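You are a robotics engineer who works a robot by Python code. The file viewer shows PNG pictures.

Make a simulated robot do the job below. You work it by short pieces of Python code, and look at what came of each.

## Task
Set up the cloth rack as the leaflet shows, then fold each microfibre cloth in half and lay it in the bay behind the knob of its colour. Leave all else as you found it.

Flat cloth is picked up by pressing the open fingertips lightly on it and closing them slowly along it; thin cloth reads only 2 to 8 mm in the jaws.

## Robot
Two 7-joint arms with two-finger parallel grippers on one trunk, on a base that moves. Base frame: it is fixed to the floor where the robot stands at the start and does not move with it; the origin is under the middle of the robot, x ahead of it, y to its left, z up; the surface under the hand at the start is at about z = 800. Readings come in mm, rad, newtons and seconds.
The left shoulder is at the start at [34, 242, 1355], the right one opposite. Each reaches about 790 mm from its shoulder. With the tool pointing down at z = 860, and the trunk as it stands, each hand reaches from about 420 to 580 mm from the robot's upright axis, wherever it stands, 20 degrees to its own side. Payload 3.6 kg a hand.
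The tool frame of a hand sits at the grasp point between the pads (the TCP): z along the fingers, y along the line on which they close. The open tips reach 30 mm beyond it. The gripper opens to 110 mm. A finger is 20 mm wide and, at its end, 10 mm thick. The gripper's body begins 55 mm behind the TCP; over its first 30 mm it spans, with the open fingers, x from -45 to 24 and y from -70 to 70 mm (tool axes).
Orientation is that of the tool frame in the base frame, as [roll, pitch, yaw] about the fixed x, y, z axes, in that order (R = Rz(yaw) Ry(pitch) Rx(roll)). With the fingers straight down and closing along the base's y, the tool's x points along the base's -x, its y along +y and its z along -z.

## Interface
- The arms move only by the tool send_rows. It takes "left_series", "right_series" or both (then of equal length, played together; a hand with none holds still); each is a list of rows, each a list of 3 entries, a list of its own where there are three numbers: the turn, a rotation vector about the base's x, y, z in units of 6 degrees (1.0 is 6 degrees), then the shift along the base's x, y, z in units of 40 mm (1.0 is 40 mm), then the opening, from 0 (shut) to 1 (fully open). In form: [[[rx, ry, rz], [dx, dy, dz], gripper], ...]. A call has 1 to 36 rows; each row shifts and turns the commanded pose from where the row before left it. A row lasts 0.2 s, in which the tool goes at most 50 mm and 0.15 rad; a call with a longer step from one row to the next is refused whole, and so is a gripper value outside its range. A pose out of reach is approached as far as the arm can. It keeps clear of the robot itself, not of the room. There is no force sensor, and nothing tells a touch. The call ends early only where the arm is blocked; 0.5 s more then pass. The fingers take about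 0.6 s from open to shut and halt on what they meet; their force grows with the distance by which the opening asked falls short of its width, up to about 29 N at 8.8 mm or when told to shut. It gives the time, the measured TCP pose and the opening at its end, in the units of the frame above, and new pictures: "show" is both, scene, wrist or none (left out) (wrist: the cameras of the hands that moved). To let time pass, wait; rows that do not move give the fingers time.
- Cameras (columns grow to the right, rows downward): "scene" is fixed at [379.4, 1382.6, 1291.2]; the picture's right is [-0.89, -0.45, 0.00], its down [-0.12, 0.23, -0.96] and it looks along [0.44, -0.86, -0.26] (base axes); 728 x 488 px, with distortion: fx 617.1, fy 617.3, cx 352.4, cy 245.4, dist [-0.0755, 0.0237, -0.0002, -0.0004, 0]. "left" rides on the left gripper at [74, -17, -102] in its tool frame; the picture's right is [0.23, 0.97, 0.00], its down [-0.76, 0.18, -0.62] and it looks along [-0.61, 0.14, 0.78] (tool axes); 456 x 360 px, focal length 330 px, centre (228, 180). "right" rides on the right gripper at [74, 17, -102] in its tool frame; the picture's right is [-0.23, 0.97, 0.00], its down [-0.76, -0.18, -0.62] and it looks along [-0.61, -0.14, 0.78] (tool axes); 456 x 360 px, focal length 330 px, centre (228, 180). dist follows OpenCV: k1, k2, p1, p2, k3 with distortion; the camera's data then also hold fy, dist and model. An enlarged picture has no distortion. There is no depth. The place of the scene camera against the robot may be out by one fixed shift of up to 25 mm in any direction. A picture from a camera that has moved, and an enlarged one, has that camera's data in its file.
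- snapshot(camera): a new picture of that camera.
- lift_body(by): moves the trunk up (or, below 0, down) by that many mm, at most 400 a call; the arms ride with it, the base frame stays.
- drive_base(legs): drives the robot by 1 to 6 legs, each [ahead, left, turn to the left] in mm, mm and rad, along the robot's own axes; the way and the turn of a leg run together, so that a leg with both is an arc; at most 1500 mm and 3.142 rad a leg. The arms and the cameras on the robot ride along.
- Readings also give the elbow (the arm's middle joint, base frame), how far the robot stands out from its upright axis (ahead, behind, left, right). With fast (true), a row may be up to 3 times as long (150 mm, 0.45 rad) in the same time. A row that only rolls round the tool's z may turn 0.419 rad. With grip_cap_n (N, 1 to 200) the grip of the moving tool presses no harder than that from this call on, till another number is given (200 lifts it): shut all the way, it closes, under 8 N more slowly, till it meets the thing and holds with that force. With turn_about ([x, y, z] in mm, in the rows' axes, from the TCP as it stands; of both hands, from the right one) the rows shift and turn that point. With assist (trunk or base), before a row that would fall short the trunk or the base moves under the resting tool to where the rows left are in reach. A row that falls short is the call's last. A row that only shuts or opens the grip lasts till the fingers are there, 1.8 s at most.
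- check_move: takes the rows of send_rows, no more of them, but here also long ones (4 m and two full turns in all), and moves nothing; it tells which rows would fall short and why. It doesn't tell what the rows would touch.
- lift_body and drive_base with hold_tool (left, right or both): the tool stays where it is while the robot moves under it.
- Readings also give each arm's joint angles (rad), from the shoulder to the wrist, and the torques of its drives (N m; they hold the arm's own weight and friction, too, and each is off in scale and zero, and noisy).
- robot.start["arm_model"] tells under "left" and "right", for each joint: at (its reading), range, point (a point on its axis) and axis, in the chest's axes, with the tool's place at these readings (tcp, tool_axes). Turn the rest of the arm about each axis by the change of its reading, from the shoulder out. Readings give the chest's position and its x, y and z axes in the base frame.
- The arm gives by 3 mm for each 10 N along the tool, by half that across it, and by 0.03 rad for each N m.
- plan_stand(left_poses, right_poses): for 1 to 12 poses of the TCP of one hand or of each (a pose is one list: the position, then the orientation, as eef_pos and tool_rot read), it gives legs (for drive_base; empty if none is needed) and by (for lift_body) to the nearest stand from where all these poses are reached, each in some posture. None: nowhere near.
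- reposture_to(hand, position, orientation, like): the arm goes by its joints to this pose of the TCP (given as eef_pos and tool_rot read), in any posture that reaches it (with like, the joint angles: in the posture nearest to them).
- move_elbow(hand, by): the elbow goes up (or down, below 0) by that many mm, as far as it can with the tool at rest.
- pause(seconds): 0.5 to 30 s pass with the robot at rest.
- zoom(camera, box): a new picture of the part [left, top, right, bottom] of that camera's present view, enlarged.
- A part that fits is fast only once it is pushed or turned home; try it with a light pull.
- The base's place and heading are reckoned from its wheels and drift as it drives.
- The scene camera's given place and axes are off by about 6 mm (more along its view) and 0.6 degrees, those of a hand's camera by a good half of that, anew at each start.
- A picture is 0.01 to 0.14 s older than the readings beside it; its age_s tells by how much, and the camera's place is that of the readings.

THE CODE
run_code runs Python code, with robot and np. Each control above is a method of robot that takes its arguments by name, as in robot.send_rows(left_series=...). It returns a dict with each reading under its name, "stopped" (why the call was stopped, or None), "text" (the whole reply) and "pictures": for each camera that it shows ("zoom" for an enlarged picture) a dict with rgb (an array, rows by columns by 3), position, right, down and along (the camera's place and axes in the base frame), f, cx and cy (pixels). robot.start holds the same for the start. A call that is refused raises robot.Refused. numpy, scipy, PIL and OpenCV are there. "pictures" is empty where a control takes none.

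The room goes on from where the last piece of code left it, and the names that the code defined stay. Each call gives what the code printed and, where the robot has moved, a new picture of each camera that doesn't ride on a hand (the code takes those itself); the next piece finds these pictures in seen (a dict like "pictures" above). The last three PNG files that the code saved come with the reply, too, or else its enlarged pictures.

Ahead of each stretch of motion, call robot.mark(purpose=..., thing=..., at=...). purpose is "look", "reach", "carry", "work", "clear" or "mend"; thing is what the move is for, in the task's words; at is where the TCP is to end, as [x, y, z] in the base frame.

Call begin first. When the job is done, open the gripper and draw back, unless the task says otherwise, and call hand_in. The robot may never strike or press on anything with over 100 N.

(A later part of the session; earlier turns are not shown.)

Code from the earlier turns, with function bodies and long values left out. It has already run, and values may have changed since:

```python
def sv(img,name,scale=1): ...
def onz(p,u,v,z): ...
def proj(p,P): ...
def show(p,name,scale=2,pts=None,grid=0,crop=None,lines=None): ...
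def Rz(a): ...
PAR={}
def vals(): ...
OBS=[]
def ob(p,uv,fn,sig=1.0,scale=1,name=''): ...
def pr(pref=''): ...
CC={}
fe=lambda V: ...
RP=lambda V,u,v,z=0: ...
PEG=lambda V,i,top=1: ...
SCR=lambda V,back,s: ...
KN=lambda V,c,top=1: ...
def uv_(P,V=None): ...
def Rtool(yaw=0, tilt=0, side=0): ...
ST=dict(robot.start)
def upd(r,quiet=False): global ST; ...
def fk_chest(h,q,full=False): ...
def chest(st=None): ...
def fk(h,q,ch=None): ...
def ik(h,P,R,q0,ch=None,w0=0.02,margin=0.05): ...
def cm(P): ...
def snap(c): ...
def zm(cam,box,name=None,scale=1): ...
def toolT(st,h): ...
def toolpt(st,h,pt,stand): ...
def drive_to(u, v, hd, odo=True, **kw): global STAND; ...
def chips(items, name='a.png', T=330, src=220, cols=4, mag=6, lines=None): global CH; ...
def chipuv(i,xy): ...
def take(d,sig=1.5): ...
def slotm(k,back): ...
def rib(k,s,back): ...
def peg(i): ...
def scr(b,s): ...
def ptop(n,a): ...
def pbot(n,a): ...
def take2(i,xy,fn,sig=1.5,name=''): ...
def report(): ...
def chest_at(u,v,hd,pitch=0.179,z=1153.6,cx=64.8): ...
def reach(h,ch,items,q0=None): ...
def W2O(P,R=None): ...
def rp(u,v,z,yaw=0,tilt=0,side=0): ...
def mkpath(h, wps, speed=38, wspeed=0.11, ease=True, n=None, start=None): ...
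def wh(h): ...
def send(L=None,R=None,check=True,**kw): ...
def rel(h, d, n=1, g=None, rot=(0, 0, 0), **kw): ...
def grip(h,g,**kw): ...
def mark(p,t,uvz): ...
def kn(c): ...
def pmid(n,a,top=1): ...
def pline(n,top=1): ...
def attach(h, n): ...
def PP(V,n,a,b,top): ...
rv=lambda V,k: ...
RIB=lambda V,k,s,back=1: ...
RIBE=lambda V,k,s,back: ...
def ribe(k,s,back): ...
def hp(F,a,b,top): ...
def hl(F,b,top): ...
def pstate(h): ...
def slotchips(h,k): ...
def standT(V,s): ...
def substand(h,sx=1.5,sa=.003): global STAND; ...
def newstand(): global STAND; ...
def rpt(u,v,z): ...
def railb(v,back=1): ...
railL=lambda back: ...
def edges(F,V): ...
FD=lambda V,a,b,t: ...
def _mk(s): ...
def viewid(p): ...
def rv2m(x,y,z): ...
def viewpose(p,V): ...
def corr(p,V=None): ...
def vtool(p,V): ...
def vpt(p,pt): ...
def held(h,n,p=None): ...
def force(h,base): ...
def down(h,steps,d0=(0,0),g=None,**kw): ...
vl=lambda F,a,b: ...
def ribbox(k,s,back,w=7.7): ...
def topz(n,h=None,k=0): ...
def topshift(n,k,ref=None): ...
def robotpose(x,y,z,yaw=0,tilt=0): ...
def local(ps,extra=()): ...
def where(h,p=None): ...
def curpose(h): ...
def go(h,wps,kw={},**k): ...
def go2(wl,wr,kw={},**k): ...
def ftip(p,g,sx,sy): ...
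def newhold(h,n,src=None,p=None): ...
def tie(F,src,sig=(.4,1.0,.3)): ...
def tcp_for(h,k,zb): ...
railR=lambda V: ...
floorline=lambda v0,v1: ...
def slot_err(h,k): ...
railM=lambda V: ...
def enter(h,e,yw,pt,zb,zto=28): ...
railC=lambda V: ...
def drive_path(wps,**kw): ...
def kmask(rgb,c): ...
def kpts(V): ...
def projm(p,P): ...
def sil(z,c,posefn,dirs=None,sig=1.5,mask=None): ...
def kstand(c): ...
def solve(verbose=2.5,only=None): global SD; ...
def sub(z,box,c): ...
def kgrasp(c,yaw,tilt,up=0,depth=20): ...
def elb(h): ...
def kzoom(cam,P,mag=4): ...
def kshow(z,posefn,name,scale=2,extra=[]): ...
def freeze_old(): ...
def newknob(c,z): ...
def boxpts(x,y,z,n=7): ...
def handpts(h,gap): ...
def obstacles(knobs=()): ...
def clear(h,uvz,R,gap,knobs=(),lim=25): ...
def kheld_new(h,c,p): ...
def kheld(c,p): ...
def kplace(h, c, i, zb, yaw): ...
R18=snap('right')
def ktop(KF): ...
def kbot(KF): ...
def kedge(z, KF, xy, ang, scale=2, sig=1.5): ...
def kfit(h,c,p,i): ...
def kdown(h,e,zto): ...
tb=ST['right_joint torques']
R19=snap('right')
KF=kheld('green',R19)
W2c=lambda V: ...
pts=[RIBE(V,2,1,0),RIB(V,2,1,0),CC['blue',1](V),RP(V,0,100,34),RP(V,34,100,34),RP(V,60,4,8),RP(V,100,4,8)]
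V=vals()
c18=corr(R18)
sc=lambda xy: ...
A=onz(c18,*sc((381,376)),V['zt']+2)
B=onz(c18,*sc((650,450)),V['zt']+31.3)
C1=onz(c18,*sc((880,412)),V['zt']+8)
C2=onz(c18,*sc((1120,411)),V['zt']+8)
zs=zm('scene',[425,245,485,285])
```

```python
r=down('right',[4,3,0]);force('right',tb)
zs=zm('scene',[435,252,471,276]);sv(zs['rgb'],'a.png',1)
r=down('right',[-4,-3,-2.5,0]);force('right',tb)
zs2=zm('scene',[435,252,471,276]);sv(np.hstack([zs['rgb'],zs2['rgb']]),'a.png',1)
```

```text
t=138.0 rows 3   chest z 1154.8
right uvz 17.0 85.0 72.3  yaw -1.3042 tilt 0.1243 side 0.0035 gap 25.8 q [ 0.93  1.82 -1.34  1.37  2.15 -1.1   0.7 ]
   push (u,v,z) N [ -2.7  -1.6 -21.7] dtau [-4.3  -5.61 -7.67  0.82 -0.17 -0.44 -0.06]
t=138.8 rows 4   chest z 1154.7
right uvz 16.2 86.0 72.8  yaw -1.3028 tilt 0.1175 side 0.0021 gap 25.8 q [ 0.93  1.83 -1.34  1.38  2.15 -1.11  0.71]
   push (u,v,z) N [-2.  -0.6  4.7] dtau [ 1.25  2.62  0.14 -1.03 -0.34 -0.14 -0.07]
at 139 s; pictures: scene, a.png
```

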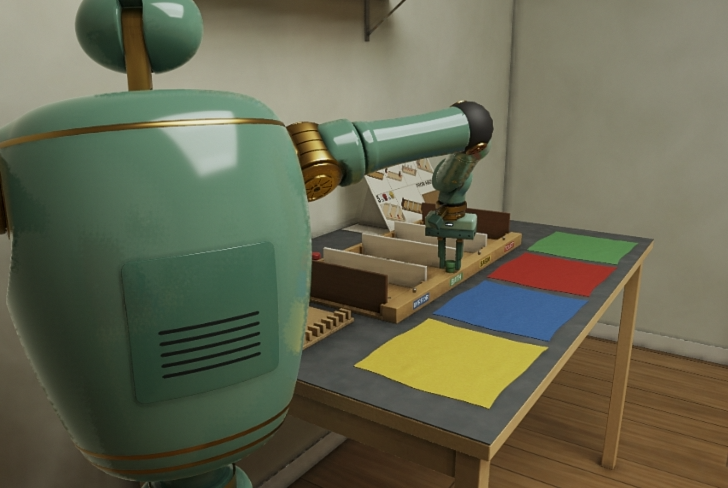

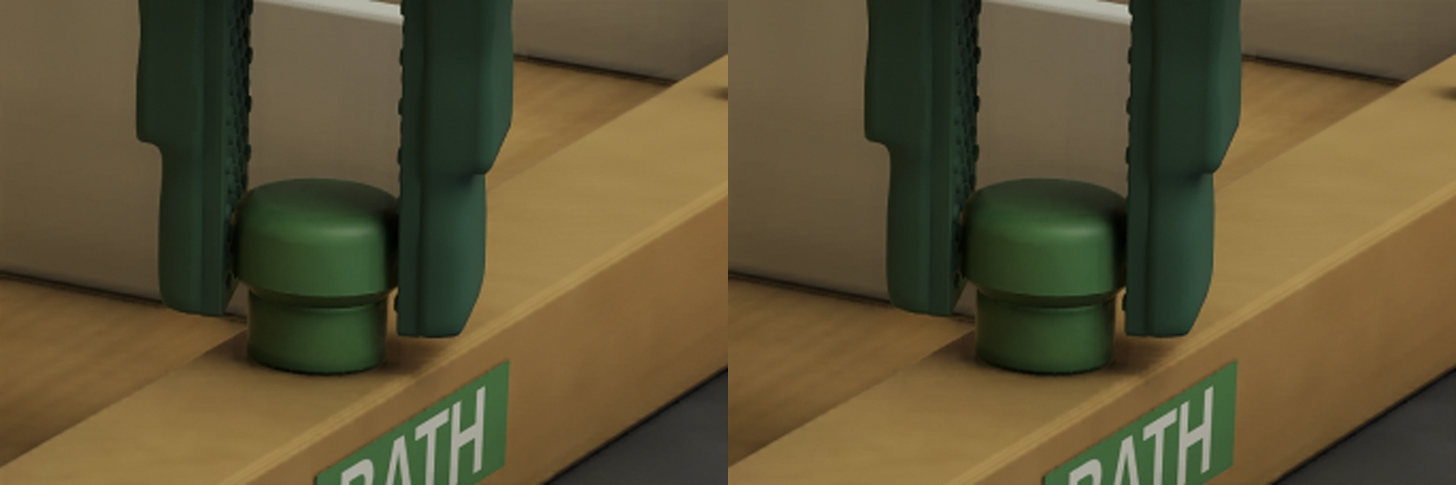

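```python
r=down('right',[2])
mark('clear','green knob',(17,90,140))
r=grip('right',0.42)
YAW,TILT=-0.25,0.12
robot.mark(purpose='reach',thing='blue knob',at=[float(x) for x in kgrasp('blue',YAW,TILT)[0]])
r=go('right',[(*rp(17,88,125,-1.3,.12),0.42),(*rp(80,140,160,-1.15,.12),0.42),(*rp(300,390,165,-.6,.12),0.42),(*rp(440,568,125,YAW,TILT),0.42)],speed=44);elb('right')
R20=snap('right');V=vals();show(corr(R20),'a.png',2,pts=[KN(V,c) for c in('red','yellow','blue')])
```

```text
t=139.2 rows 1   chest z 1154.9
right uvz 16.2 86.0 72.9  yaw -1.3031 tilt 0.1192 side 0.0014 gap 25.8 q [ 0.93  1.83 -1.34  1.38  2.15 -1.11  0.71]
t=140.0 rows 1   chest z 1154.0
right uvz 15.5 84.5 73.0  yaw -1.3012 tilt 0.1196 side -0.0006 gap 46.3 q [ 0.93  1.83 -1.34  1.38  2.15 -1.11  0.71]
t=144.3 rows 19   chest z 1155.1
right uvz 441.7 568.7 123.4  yaw -0.2553 tilt 0.1164 side -0.0062 gap 46.3 q [ 1.25  0.48 -1.1   1.92  1.99 -2.38  1.97]
   elbow uvz [219. 386.] 229
at 144 s; pictures: scene, a.png
```

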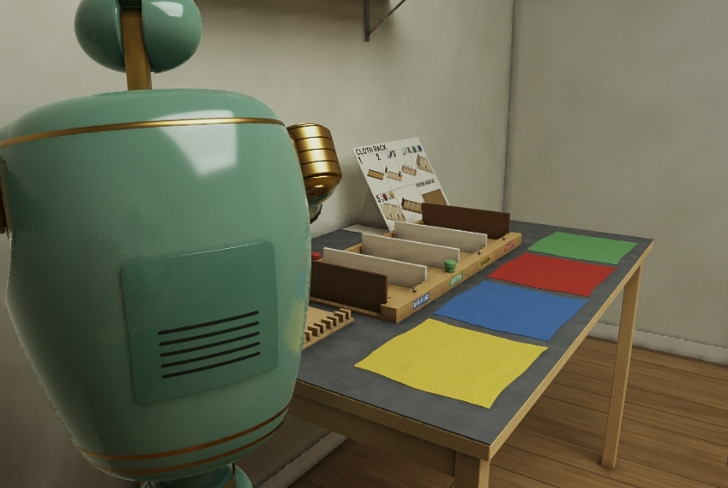

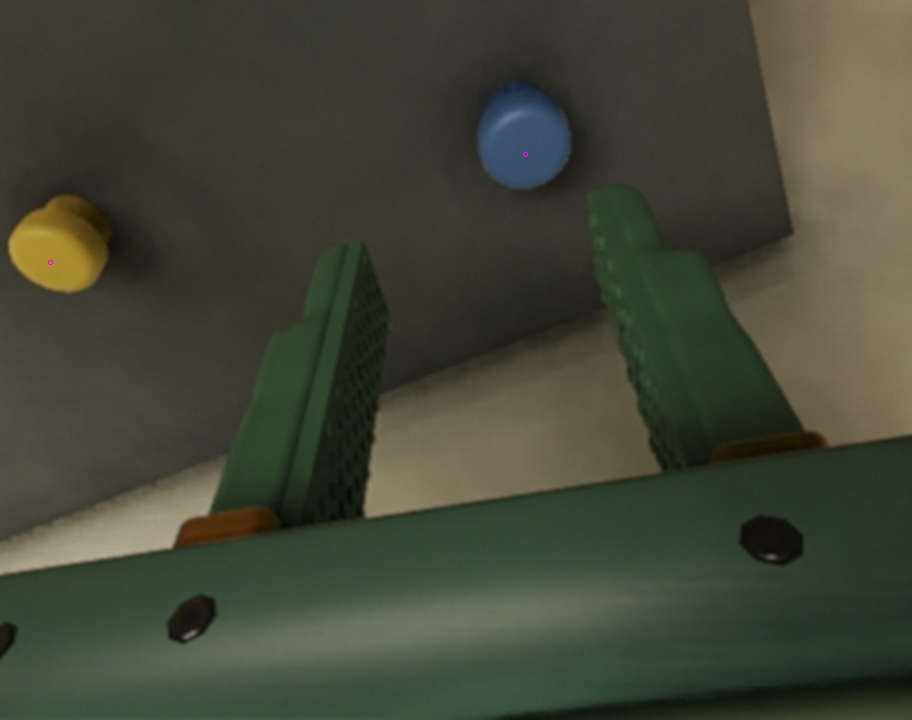

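```python
def locate(h,c,p,mag=4):
    freeze_old();V=vals();z=kzoom(h,KN(V,c,.7),mag);newknob(c,z);g,m=sil(z,c,kstand(c))
    solve(3,only=['K'+c+'_x','K'+c+'_y']);V=vals();print(c,uv_(KN(V,c)),'res',np.abs(g(V)).max().round(1));return z
def resid(V):
    cache={};out=[]
    for o in OBS:
        k=id(o['p'])
        if k not in cache: cache[k]=corr(o['p'],V)
        P=o['fn'](V)
        if isinstance(P,tuple):
            a,b=proj(cache[k],P[0]),proj(cache[k],P[1]);d=(b-a)/np.linalg.norm(b-a)
            e=o['uv']-a; out.append(np.array([d[0]*e[1]-d[1]*e[0],0])/o['sig'])
        else: out.append((proj(cache[k],P)-o['uv'])/o['sig'])
    return np.array(out) if out else np.zeros((1,2))
z=locate('right','blue',R20)
r=go('right',[(*kgrasp('blue',YAW,TILT,40),0.4),(*kgrasp('blue',YAW,TILT,0),0.37,18)],speed=30);elb('right')
R21=snap('right');V=vals();z=kzoom('right',KN(V,'blue',.5),2.5);kshow(z,kstand('blue'),'a.png')
```

```text
rms 0.000
blue [463.24 577.09] res 1.4
t=146.0 rows 6   chest z 1154.6
right uvz 461.3 579.6 40.5  yaw -0.2450 tilt 0.1205 side 0.0022 gap 41.3 q [ 1.02  0.37 -1.03  1.76  1.63 -2.24  1.71]
   elbow uvz [209. 424.] 162
at 146 s; pictures: scene, a.png
```

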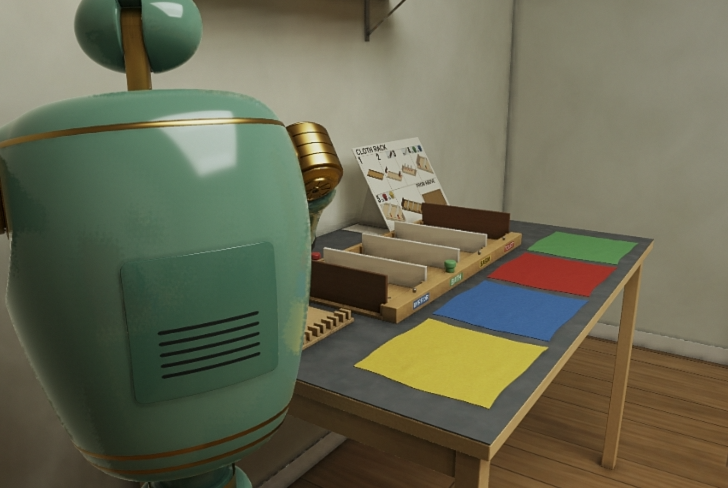

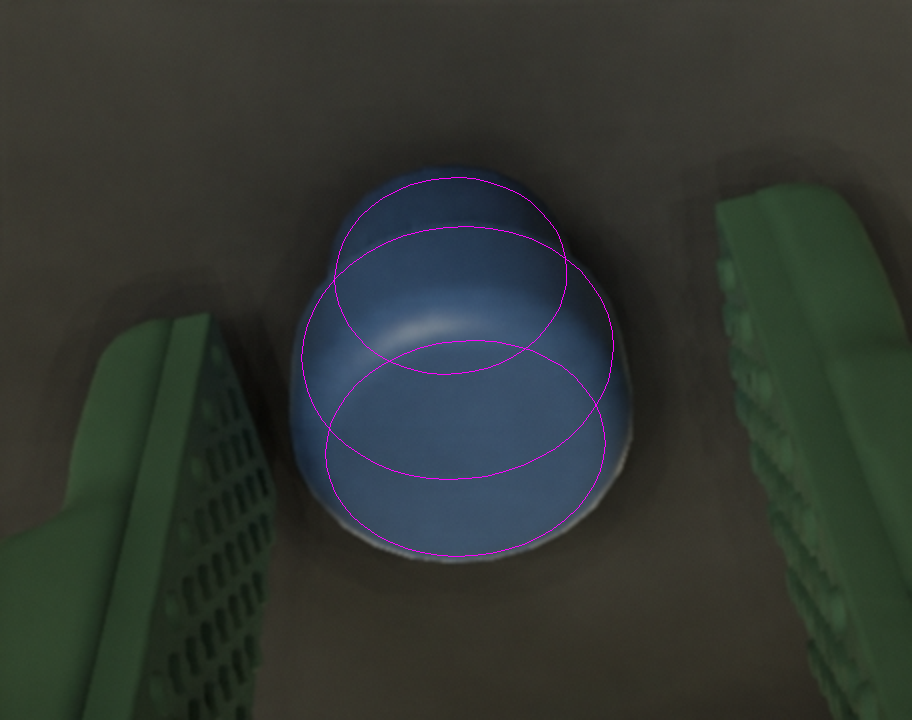

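```python
r=rel('right',[-0.6,-1.6,-2],1,g=0.3)
r=grip('right',0.0)
R22=snap('right');kheld_new('right','blue',R22);pr('Gblue')
YAW2=-1.3
robot.mark(purpose='carry',thing='blue knob',at=[float(x) for x in kplace('right','blue',0,0,YAW2)[0]])
V=vals();R=Rtool(YAW2,TILT);print(clear('right',np.array([17,260,72.]),R,26,knobs=(1,),lim=40))
r=go('right',[(*rp(458,572,110,YAW,TILT),0),(*rp(400,470,160,-.45,TILT),0),(*rp(250,300,160,-.85,TILT),0),(*rp(50,258,150,-1.25,TILT),0),(*kplace('right','blue',0,36,YAW2),0)],speed=42);elb('right')
R23=snap('right');KF=kheld('blue',R23);V=vals()
chips([('right','peg0',peg(0)),('scene','peg0',peg(0)),('scene','knob',kbot(KF))],'b.png',T=440)
zk=kzoom('right',KF(V)[0]+[0,0,5],2.5);kshow(zk,KF,'c.png')
```

```text
t=146.7 rows 1   chest z 1154.6
right uvz 460.6 576.3 38.6  yaw -0.2448 tilt 0.1208 side 0.0038 gap 33.2 q [ 1.01  0.38 -1.03  1.76  1.62 -2.23  1.7 ]
t=147.3 rows 1   chest z 1154.6
right uvz 460.8 576.7 38.6  yaw -0.2448 tilt 0.1203 side 0.0035 gap 25.9 q [ 1.02  0.38 -1.03  1.76  1.62 -2.23  1.7 ]
Gblue_x=0.1578±0; Gblue_y=0±0; Gblue_z=20.7±0.0; Gblue_p=-0.1203±0; Gblue_r=0±0
['fingers-rail_f 7', 'fingers-floor 33']
t=151.6 rows 19   chest z 1154.5
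right uvz 16.6 258.7 107.5  yaw -1.2992 tilt 0.1256 side 0.0048 gap 25.9 q [ 0.99  2.23 -1.45  2.21  1.79 -0.97  1.2 ]
   elbow uvz [-189.  406.] 470
at 152 s; pictures: scene, b.png, c.png
```

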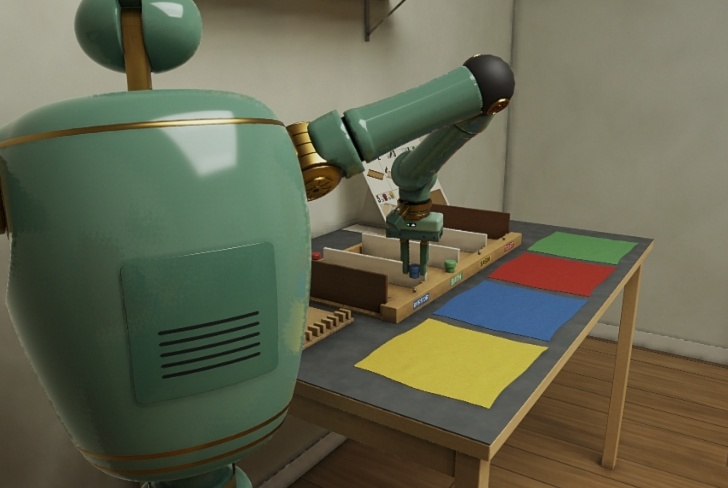

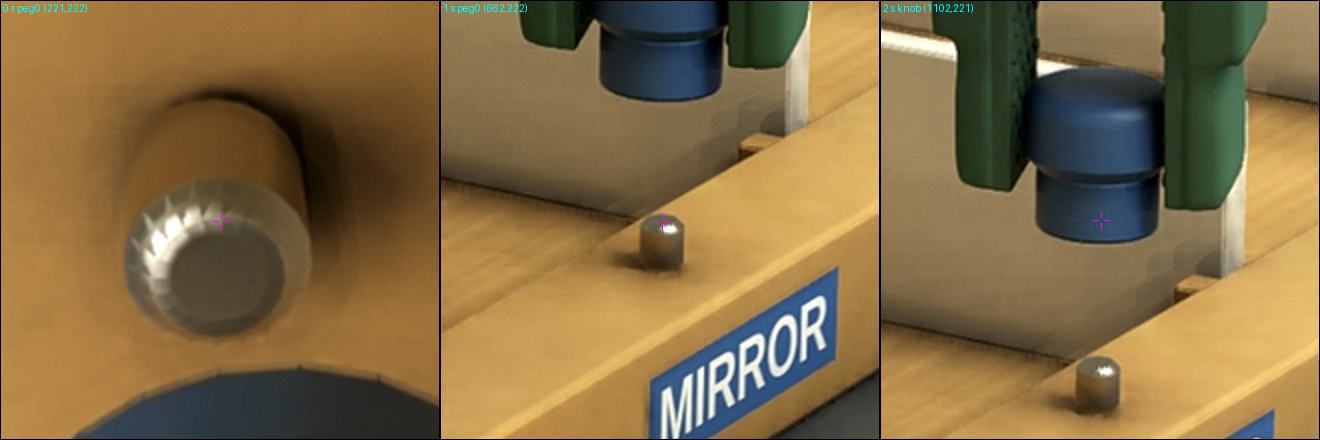

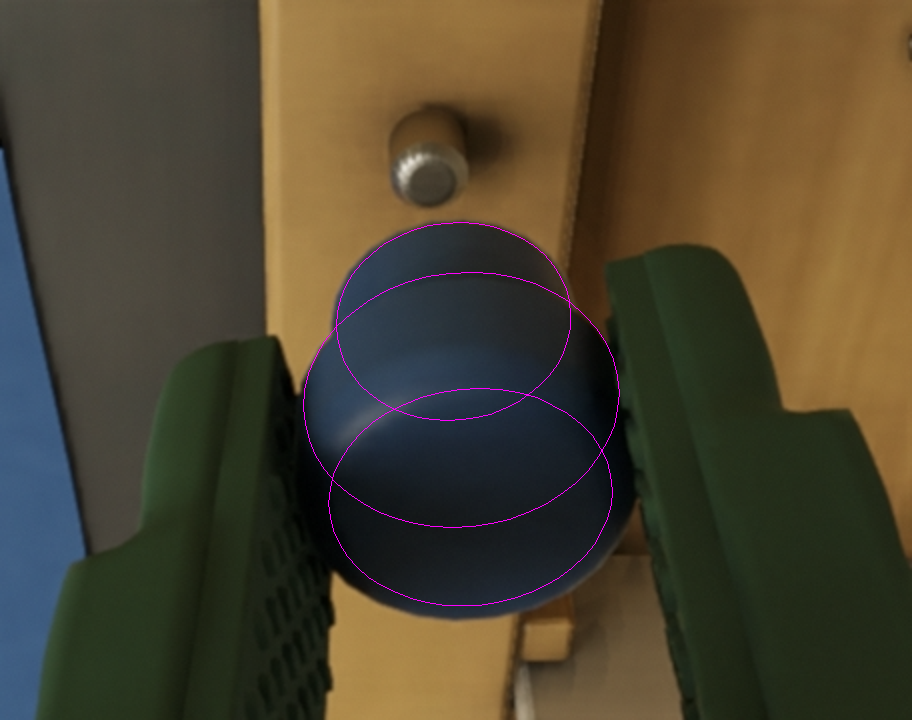

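```python
PAR['R_hp'][0]=8.8
freeze_old()
take({0:(224,277)},2);take2(2,(1097.5,221.5),kbot(KF),2)
kedge(zk,KF,(455,219),270);kedge(zk,KF,(460,620),90)
e=kfit('right','blue',R23,0)
tb=ST['right_joint torques']
robot.mark(purpose='work',thing='blue knob',at=[float(x) for x in kplace('right','blue',0,0,YAW2)[0]])
r=kdown('right',e,4.0);force('right',tb)
def pegzoom(i):
    u,v=proj(corr(snap('scene')),PEG(vals(),i,1));return zm('scene',[int(u-18),int(v-15),int(u+18),int(v+9)])
zs=pegzoom(0);show(corr(zs),'a.png',1.3,pts=[PEG(vals(),0,0)])
```

```text
rms 0.150
peg minus knob underside (u,v,z) [ -0.37  -1.08 -35.56] knob axis [ -0.54   0.18 100.  ] view [0.07, 2.14, -0.26]
Gblue_x=0.6282±0.56; Gblue_y=-0.03121±0.28; Gblue_z=19.6±0.8; Gblue_p=-0.1223±0.01; Gblue_r=5.307e-05±0.005
t=153.2 rows 6   chest z 1154.6
right uvz 14.9 258.0 75.9  yaw -1.3000 tilt 0.1252 side 0.0063 gap 25.9 q [ 0.98  2.16 -1.52  2.18  1.68 -0.89  1.23]
   push (u,v,z) N [-0.7 -0.2 -0.4] dtau [ 0.4   0.36 -0.8   0.12 -0.1  -0.09 -0.02]
at 153 s; pictures: scene, a.png
```

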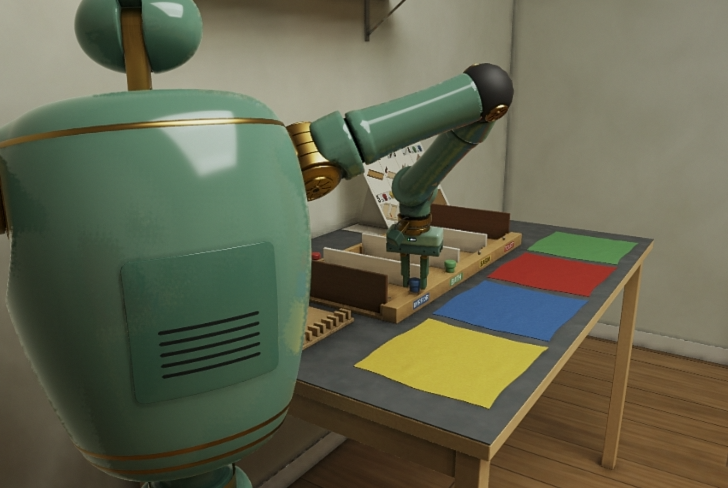

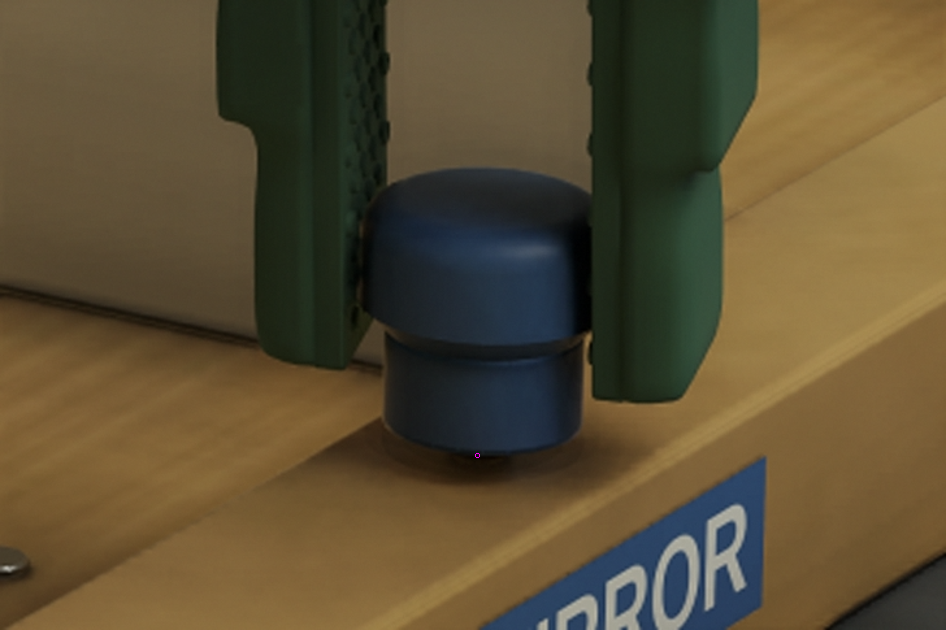

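```python
r=down('right',[4,4,3,0]);force('right',tb);z1=pegzoom(0)
r=down('right',[-4,-3,-2.5,0]);force('right',tb);z2=pegzoom(0)
sv(np.hstack([z1['rgb'],z2['rgb']]),'a.png',1)
```

```text
t=154.4 rows 4   chest z 1155.1
right uvz 16.2 257.8 71.7  yaw -1.2988 tilt 0.1335 side 0.0035 gap 25.9 q [ 0.98  2.15 -1.54  2.17  1.65 -0.87  1.25]
   push (u,v,z) N [ -1.6   2.  -21.7] dtau [-2.26 -3.83 -7.39  1.04  0.53 -0.26 -0.19]
t=155.8 rows 4   chest z 1154.2
right uvz 15.3 257.6 75.3  yaw -1.3002 tilt 0.1277 side 0.0073 gap 25.9 q [ 0.99  2.16 -1.53  2.18  1.67 -0.9   1.24]
   push (u,v,z) N [0.1 0.2 2.2] dtau [ 0.54  0.49  0.26  0.19 -0.03  0.03 -0.08]
at 156 s; pictures: scene, a.png
```

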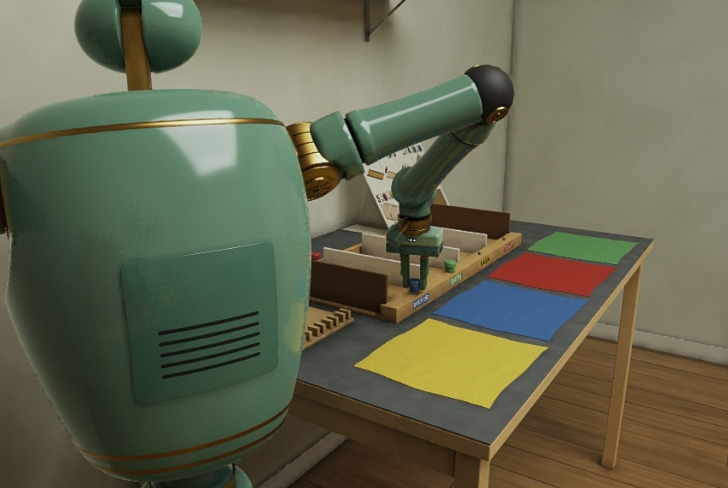

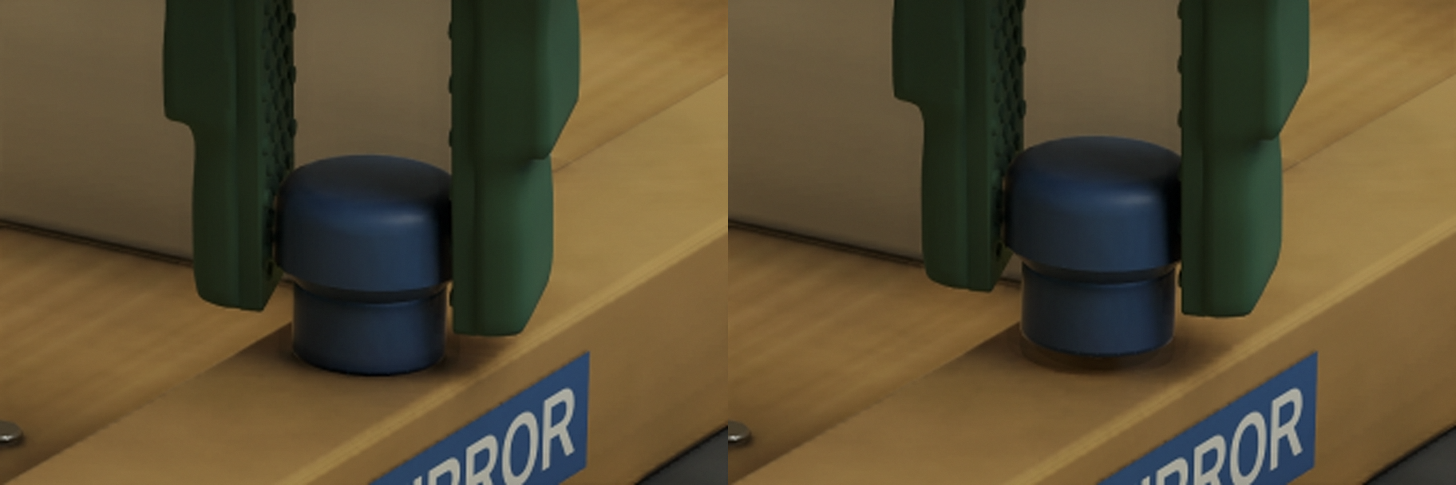

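```python
robot.mark(purpose='mend',thing='blue knob',at=[float(x) for x in kplace('right','blue',0,0,YAW2)[0]])
r=down('right',[-5,-7,-5,0,5,6,4,2]);force('right',tb);z0=pegzoom(0)
sv(z0['rgb'],'a.png',1)
```

```text
t=157.7 rows 8   chest z 1154.2
right uvz 14.7 258.1 73.1  yaw -1.2988 tilt 0.1260 side 0.0053 gap 25.9 q [ 0.98  2.16 -1.53  2.17  1.67 -0.89  1.24]
   push (u,v,z) N [-0.4  0.3  0.8] dtau [ 0.38  0.83 -0.85  0.42 -0.07  0.06 -0.04]
at 158 s; pictures: scene, a.png
```

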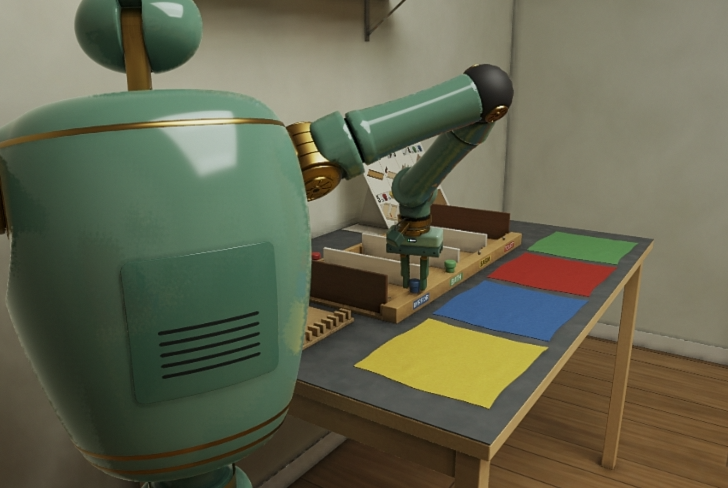

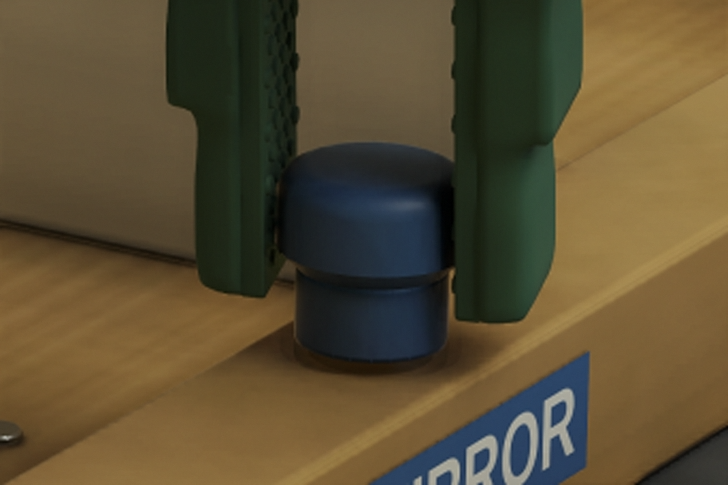

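```python
r=down('right',[3,3,3,0]);force('right',tb);z1=pegzoom(0)
r=down('right',[-4,-3,-2,0]);force('right',tb);z2=pegzoom(0)
sv(np.hstack([z1['rgb'],z2['rgb']]),'a.png',1)
```

```text
t=158.6 rows 4   chest z 1155.5
right uvz 16.2 258.2 72.3  yaw -1.2981 tilt 0.1314 side 0.0020 gap 25.9 q [ 0.98  2.15 -1.53  2.17  1.65 -0.88  1.25]
   push (u,v,z) N [ -0.1   2.4 -18.1] dtau [-1.71 -3.51 -6.15  1.56  0.55  0.04 -0.07]
t=159.5 rows 4   chest z 1155.2
right uvz 15.7 259.0 71.6  yaw -1.2995 tilt 0.1266 side 0.0045 gap 25.9 q [ 0.97  2.15 -1.53  2.18  1.66 -0.88  1.25]
   push (u,v,z) N [-0.9  1.1  4.6] dtau [ 1.38  1.63 -0.63  0.3   0.   -0.03 -0.1 ]
at 160 s; pictures: scene, a.png
```

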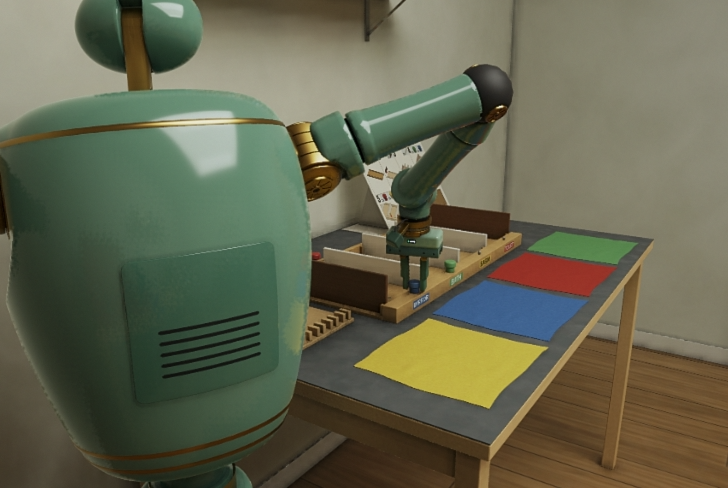

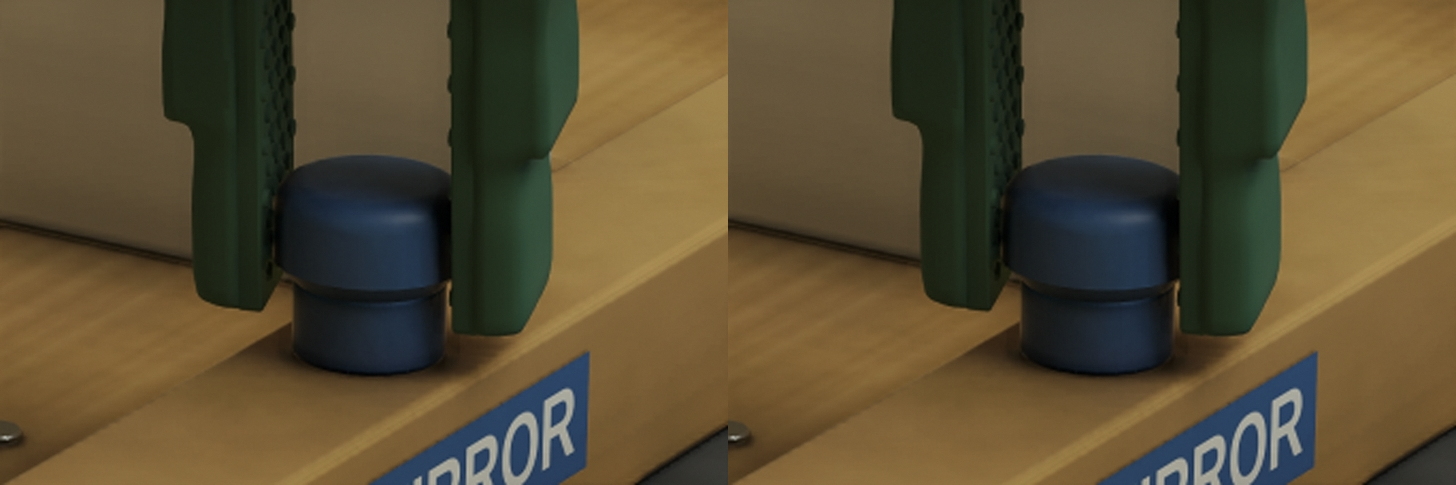

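```python
r=down('right',[2])
mark('clear','blue knob',(17,258,130))
r=grip('right',0.42)
mark('reach','white divider',(179,172,62))
print(clear('right',np.array([179,172,62.]),Rtool(0,0.1),26,knobs=(0,1),lim=30))
r=go('right',[(*rp(17,258,125,-1.25,.12),0.42),(*rp(80,225,145,-.7,.12),0.33),(*rp(170,173,120,0,.12),0.26)],speed=40,wspeed=.13);elb('right')
R24=snap('right');V=vals()
W1L=lambda V:(RP(V,100,V['R_p'],V['R_hf']+V['P_hW']),RP(V,320,V['R_p'],V['R_hf']+V['P_hW']))
show(corr(R24),'a.png',2,lines=[[RP(V,u,172+s*3.8,64.9) for u in(120,322)] for s in(-1,1)],pts=[SCR(V,1,1)])
```

```text
t=159.8 rows 1   chest z 1155.4
right uvz 15.7 259.1 71.6  yaw -1.3000 tilt 0.1270 side 0.0063 gap 25.9 q [ 0.97  2.15 -1.53  2.17  1.66 -0.87  1.24]
t=160.4 rows 1   chest z 1155.4
right uvz 14.3 258.6 72.5  yaw -1.2983 tilt 0.1206 side 0.0018 gap 46.0 q [ 0.97  2.15 -1.53  2.17  1.67 -0.88  1.24]
['fingers-floor 23', 'fingers-panel1 9']
t=163.4 rows 13   chest z 1156.0
right uvz 170.6 172.5 119.4  yaw -0.0031 tilt 0.1232 side 0.0099 gap 30.1 q [ 1.04  1.69 -1.09  1.67  2.11 -1.47 -0.01]
   elbow uvz [-98. 313.] 370
at 163 s; pictures: scene, a.png
```

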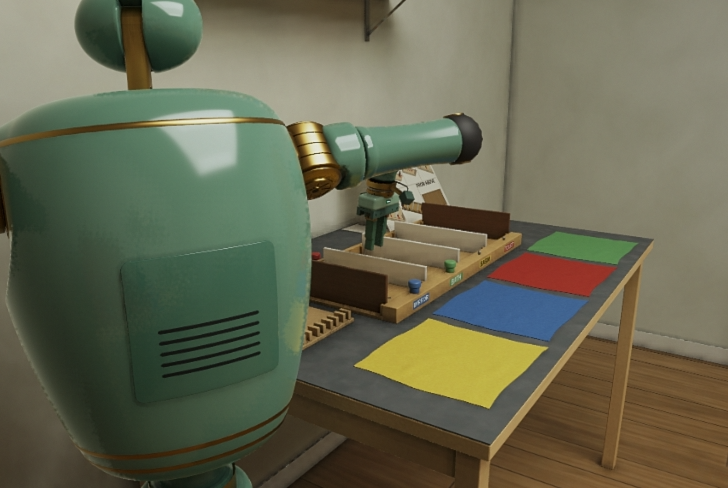

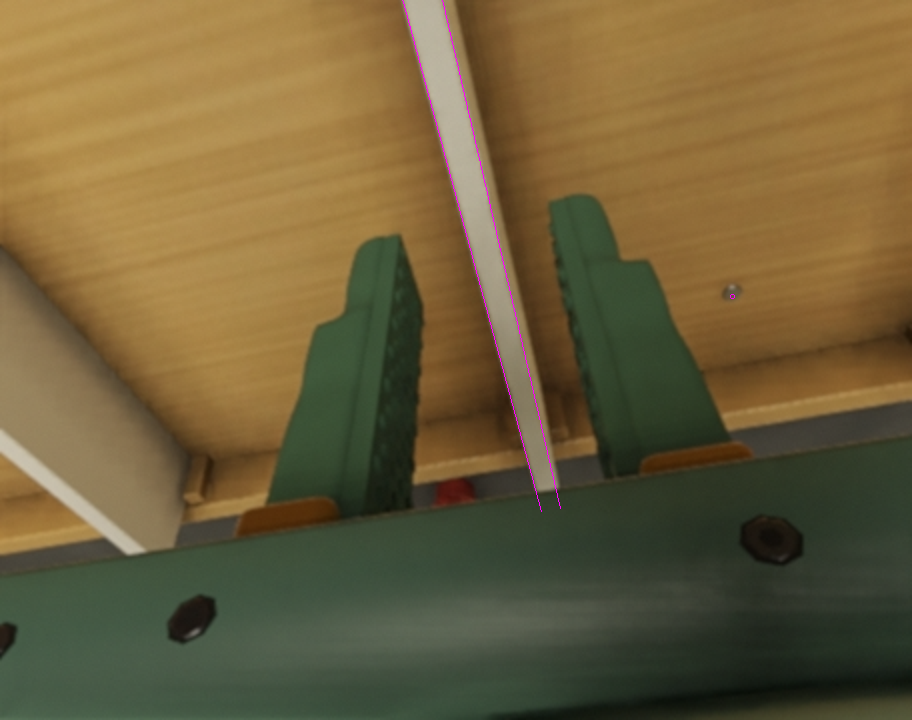

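```python
r=go('right',[(*rp(177,172,61,0,.12),0.16)],speed=22);tb=ST['right_joint torques']
p,e_=where('right')
r=rel('right',[0,172-p[1],0],1,g=0.0,rot=(-e_[2],0,-e_[0]),check=False);r=grip('right',0.0);force('right',tb)
chips(topz('W1',k=1)[:2],'a.png')
r=down('right',[-2.5,0]);force('right',tb)
chips(topz('W1',k=1)[:2],'b.png')
```

```text
t=164.8 rows 5   chest z 1156.0
right uvz 175.2 172.7 61.2  yaw -0.0024 tilt 0.1156 side -0.0046 gap 17.8 q [ 0.97  1.62 -1.16  1.62  1.99 -1.29 -0.06]
t=165.4 rows 1   chest z 1156.0
right uvz 175.8 170.4 61.9  yaw 0.0003 tilt 0.1195 side -0.0015 gap 7.4 q [ 0.97  1.62 -1.16  1.62  2.   -1.29 -0.07]
t=165.7 rows 1   chest z 1156.0
right uvz 175.9 170.4 61.9  yaw 0.0005 tilt 0.1199 side -0.0015 gap 7.4 q [ 0.97  1.62 -1.16  1.62  2.   -1.29 -0.07]
   push (u,v,z) N [0.2 0.7 1.6] dtau [ 0.69 -0.02  0.27 -0.49  0.23  0.05  0.01]
t=166.2 rows 2   chest z 1156.0
right uvz 175.9 172.9 63.9  yaw 0.0004 tilt 0.1232 side -0.0016 gap 7.4 q [ 0.97  1.62 -1.16  1.62  2.   -1.29 -0.07]
   push (u,v,z) N [-0.4  0.9  3. ] dtau [ 0.69  0.77  0.57 -0.06  0.18  0.02 -0.1 ]
at 166 s; pictures: scene, a.png, b.png
```

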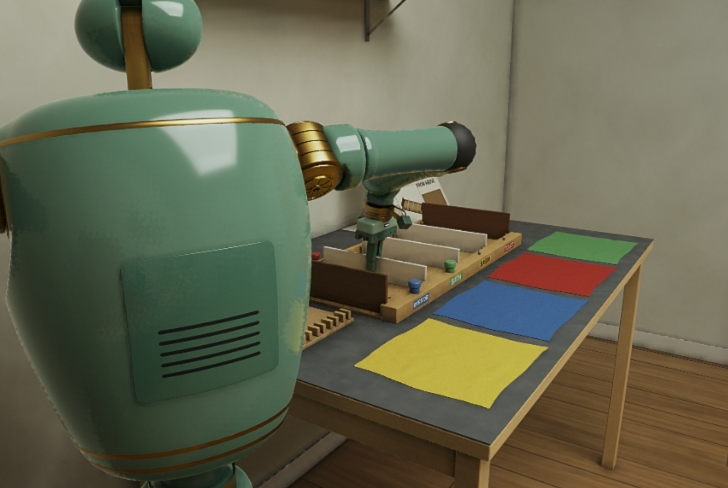

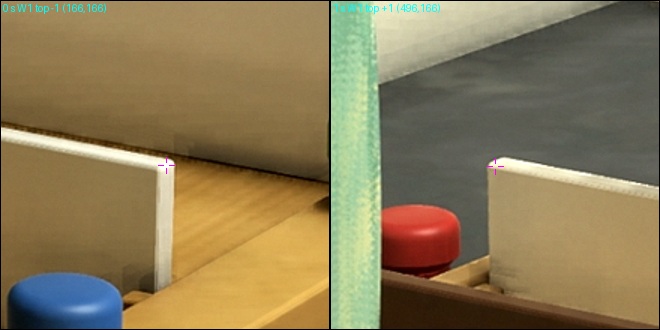

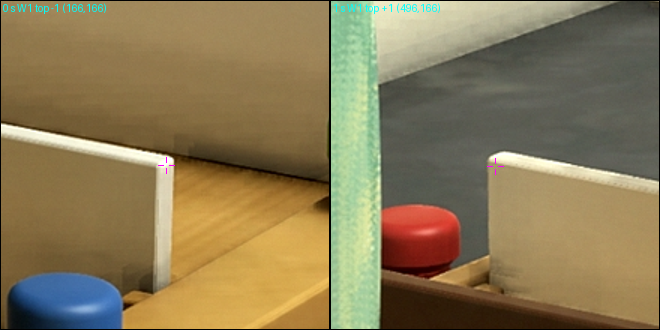

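```python
mark('mend','white divider',(176,172,61))
r=down('right',[-7,-12,-10,-5,0,4,5,4,3]);force('right',tb)
chips([('scene','top',lambda V,a=a:RP(V,178.85+a*143.8,172,27.3+56.9)) for a in(-1,1)],'a.png')
```

```text
t=168.5 rows 9   chest z 1156.0
right uvz 175.9 170.5 82.1  yaw 0.0013 tilt 0.1201 side -0.0022 gap 7.4 q [ 0.98  1.64 -1.12  1.64  2.03 -1.35 -0.05]
   push (u,v,z) N [0.2 1.  2.3] dtau [ 0.7  -0.02  0.74 -0.52  0.29  0.05 -0.01]
at 168 s; pictures: scene, a.png
```

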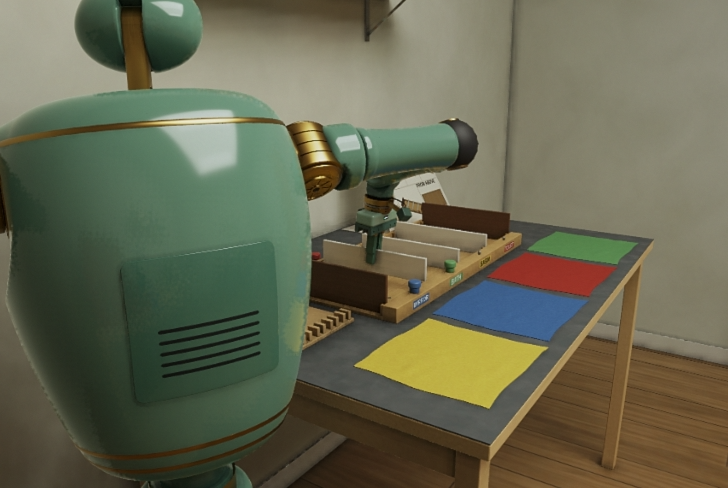

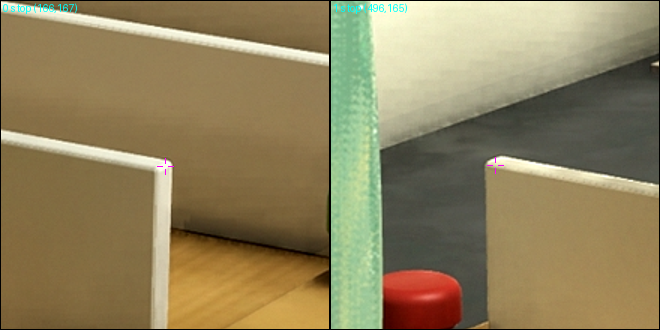

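```python
r=down('right',[7,7,6.5,5,5,0,0]);force('right',tb)
chips(topz('W1',k=1)[:2],'a.png')
r=down('right',[-5,-5,-2.5,0]);force('right',tb)
chips(topz('W1',k=1)[:2],'b.png')
```

```text
t=170.0 rows 7   chest z 1156.2
right uvz 176.7 172.5 61.9  yaw -0.0007 tilt 0.1289 side -0.0084 gap 7.5 q [ 0.95  1.62 -1.15  1.61  2.   -1.27 -0.08]
   push (u,v,z) N [  0.6   2.3 -24.4] dtau [-7.53 -6.02 -8.82  0.68  0.34 -0.29  0.1 ]
t=170.9 rows 4   chest z 1155.4
right uvz 175.9 172.0 63.3  yaw -0.0001 tilt 0.1239 side -0.0037 gap 7.4 q [ 0.95  1.63 -1.14  1.63  2.   -1.28 -0.07]
   push (u,v,z) N [-0.6  4.   2.3] dtau [-0.02 -0.32  0.1   0.78  0.65 -0.07  0.09]
at 171 s; pictures: scene, a.png, b.png
```

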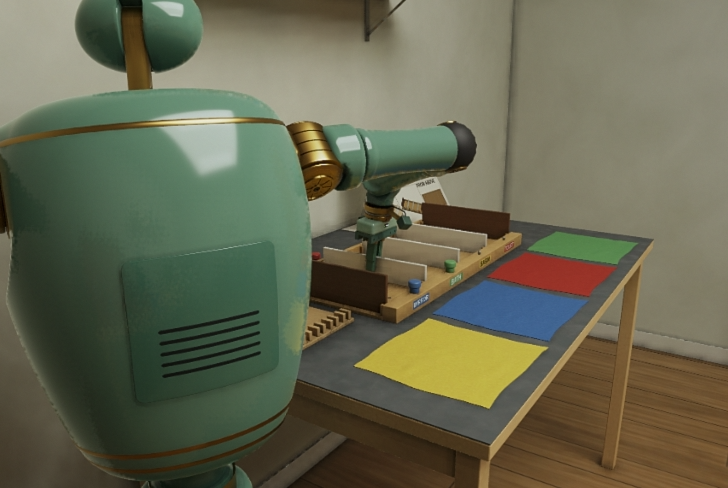

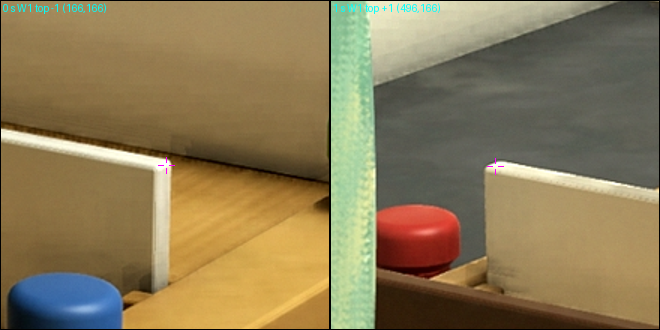

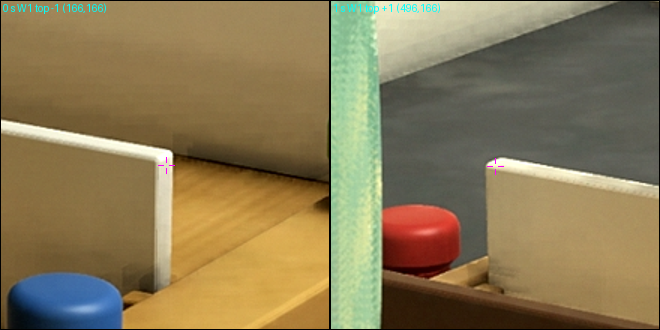

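```python
r=down('right',[3])
mark('clear','white divider',(176,172,125))
r=grip('right',0.26)
YAW,TILT=-0.45,0.6
V=vals();R=Rtool(-1.5,TILT);Rr=Rz(-V['R_a'])@R;print(clear('right',np.array([16.7,-86,52.])-20*Rr[:,2],R,44,knobs=(0,1),lim=40))
R=Rtool(YAW,TILT);Rr=Rz(-V['R_a'])@R;print(clear('right',np.array([423,418,18.])-20*Rr[:,2],R,44,knobs=(0,1),lim=50))
robot.mark(purpose='reach',thing='yellow knob',at=[float(x) for x in kgrasp('yellow',YAW,TILT)[0]])
r=go('right',[(*rp(176,172,112,0,.12),0.28),(*rp(230,235,160,-.15,.25),0.35),(*rp(345,370,165,-.38,.48),0.42),(*kgrasp('yellow',YAW,TILT,55,45),0.42)],speed=40);elb('right')
R25=snap('right');V=vals();show(corr(R25),'a.png',2,pts=[KN(V,c) for c in('red','yellow')])
chips(topz('W1',k=1)[:2],'b.png')
```

```text
t=171.4 rows 1   chest z 1155.7
right uvz 175.5 171.5 62.1  yaw -0.0008 tilt 0.1276 side -0.0057 gap 7.4 q [ 0.95  1.62 -1.14  1.62  2.   -1.27 -0.08]
t=172.0 rows 1   chest z 1156.4
right uvz 176.1 173.5 60.3  yaw 0.0018 tilt 0.1211 side 0.0028 gap 28.5 q [ 0.95  1.62 -1.14  1.62  2.   -1.28 -0.08]
['body-panel2 38', 'cam-knob1 38', 'fingers-rail_f 6', 'fingers-table 38', 'fingers-floor 30']
['body-rail_b 43', 'body-panel0 42', 'cam-holder 38', 'fingers-table 4']
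t=175.1 rows 13   chest z 1155.0
right uvz 400.3 427.7 111.6  yaw -0.4554 tilt 0.5984 side 0.0026 gap 46.3 q [ 1.11  1.02 -1.14  2.25  1.21 -1.72  1.71]
   elbow uvz [ 70. 309.] 245
at 175 s; pictures: scene, a.png, b.png
```

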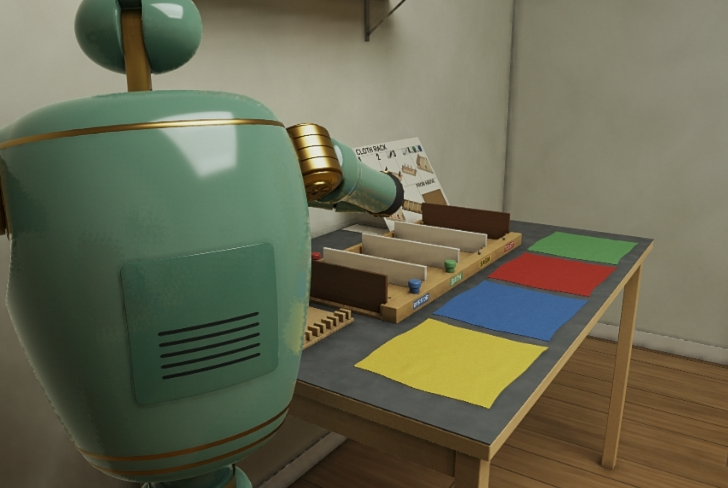

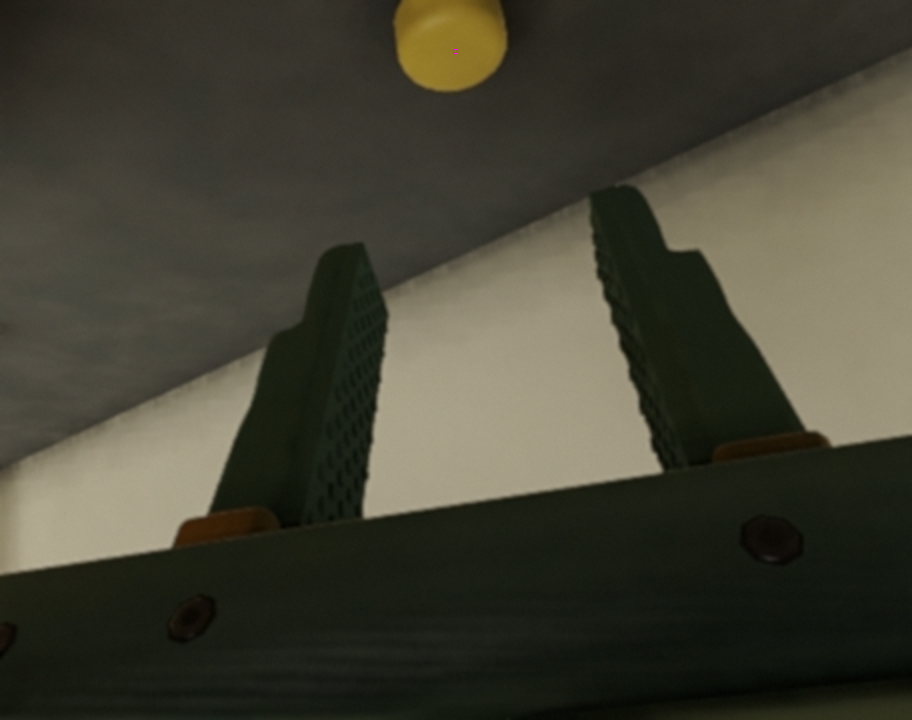

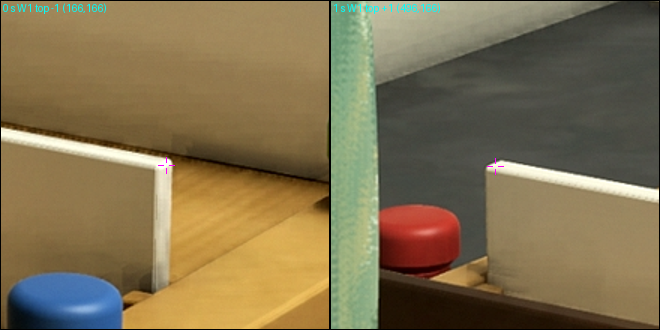

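```python
r=go('right',[(*kgrasp('yellow',YAW,TILT,30,25),0.4),(*kgrasp('yellow',YAW,TILT,0.5),0.37,18)],speed=30);elb('right')
R26=snap('right');z=locate('right','yellow',R26,2.5);kshow(z,kstand('yellow'),'a.png')
T,R=vtool(R26,vals());print('head centre in tool',R.T@(KN(vals(),'yellow',0)+[0,0,18]-T))
```

```text
t=176.8 rows 6   chest z 1155.0
right uvz 413.0 422.2 36.0  yaw -0.4507 tilt 0.6012 side -0.0060 gap 41.4 q [ 0.97  0.96 -1.18  2.09  0.96 -1.52  1.62]
   elbow uvz [ 69. 320.] 217
rms 0.000
yellow [422.65 416.69] res 20.7
head centre in tool [ 1.03 -0.61 21.15]
at 177 s; pictures: scene, a.png
```

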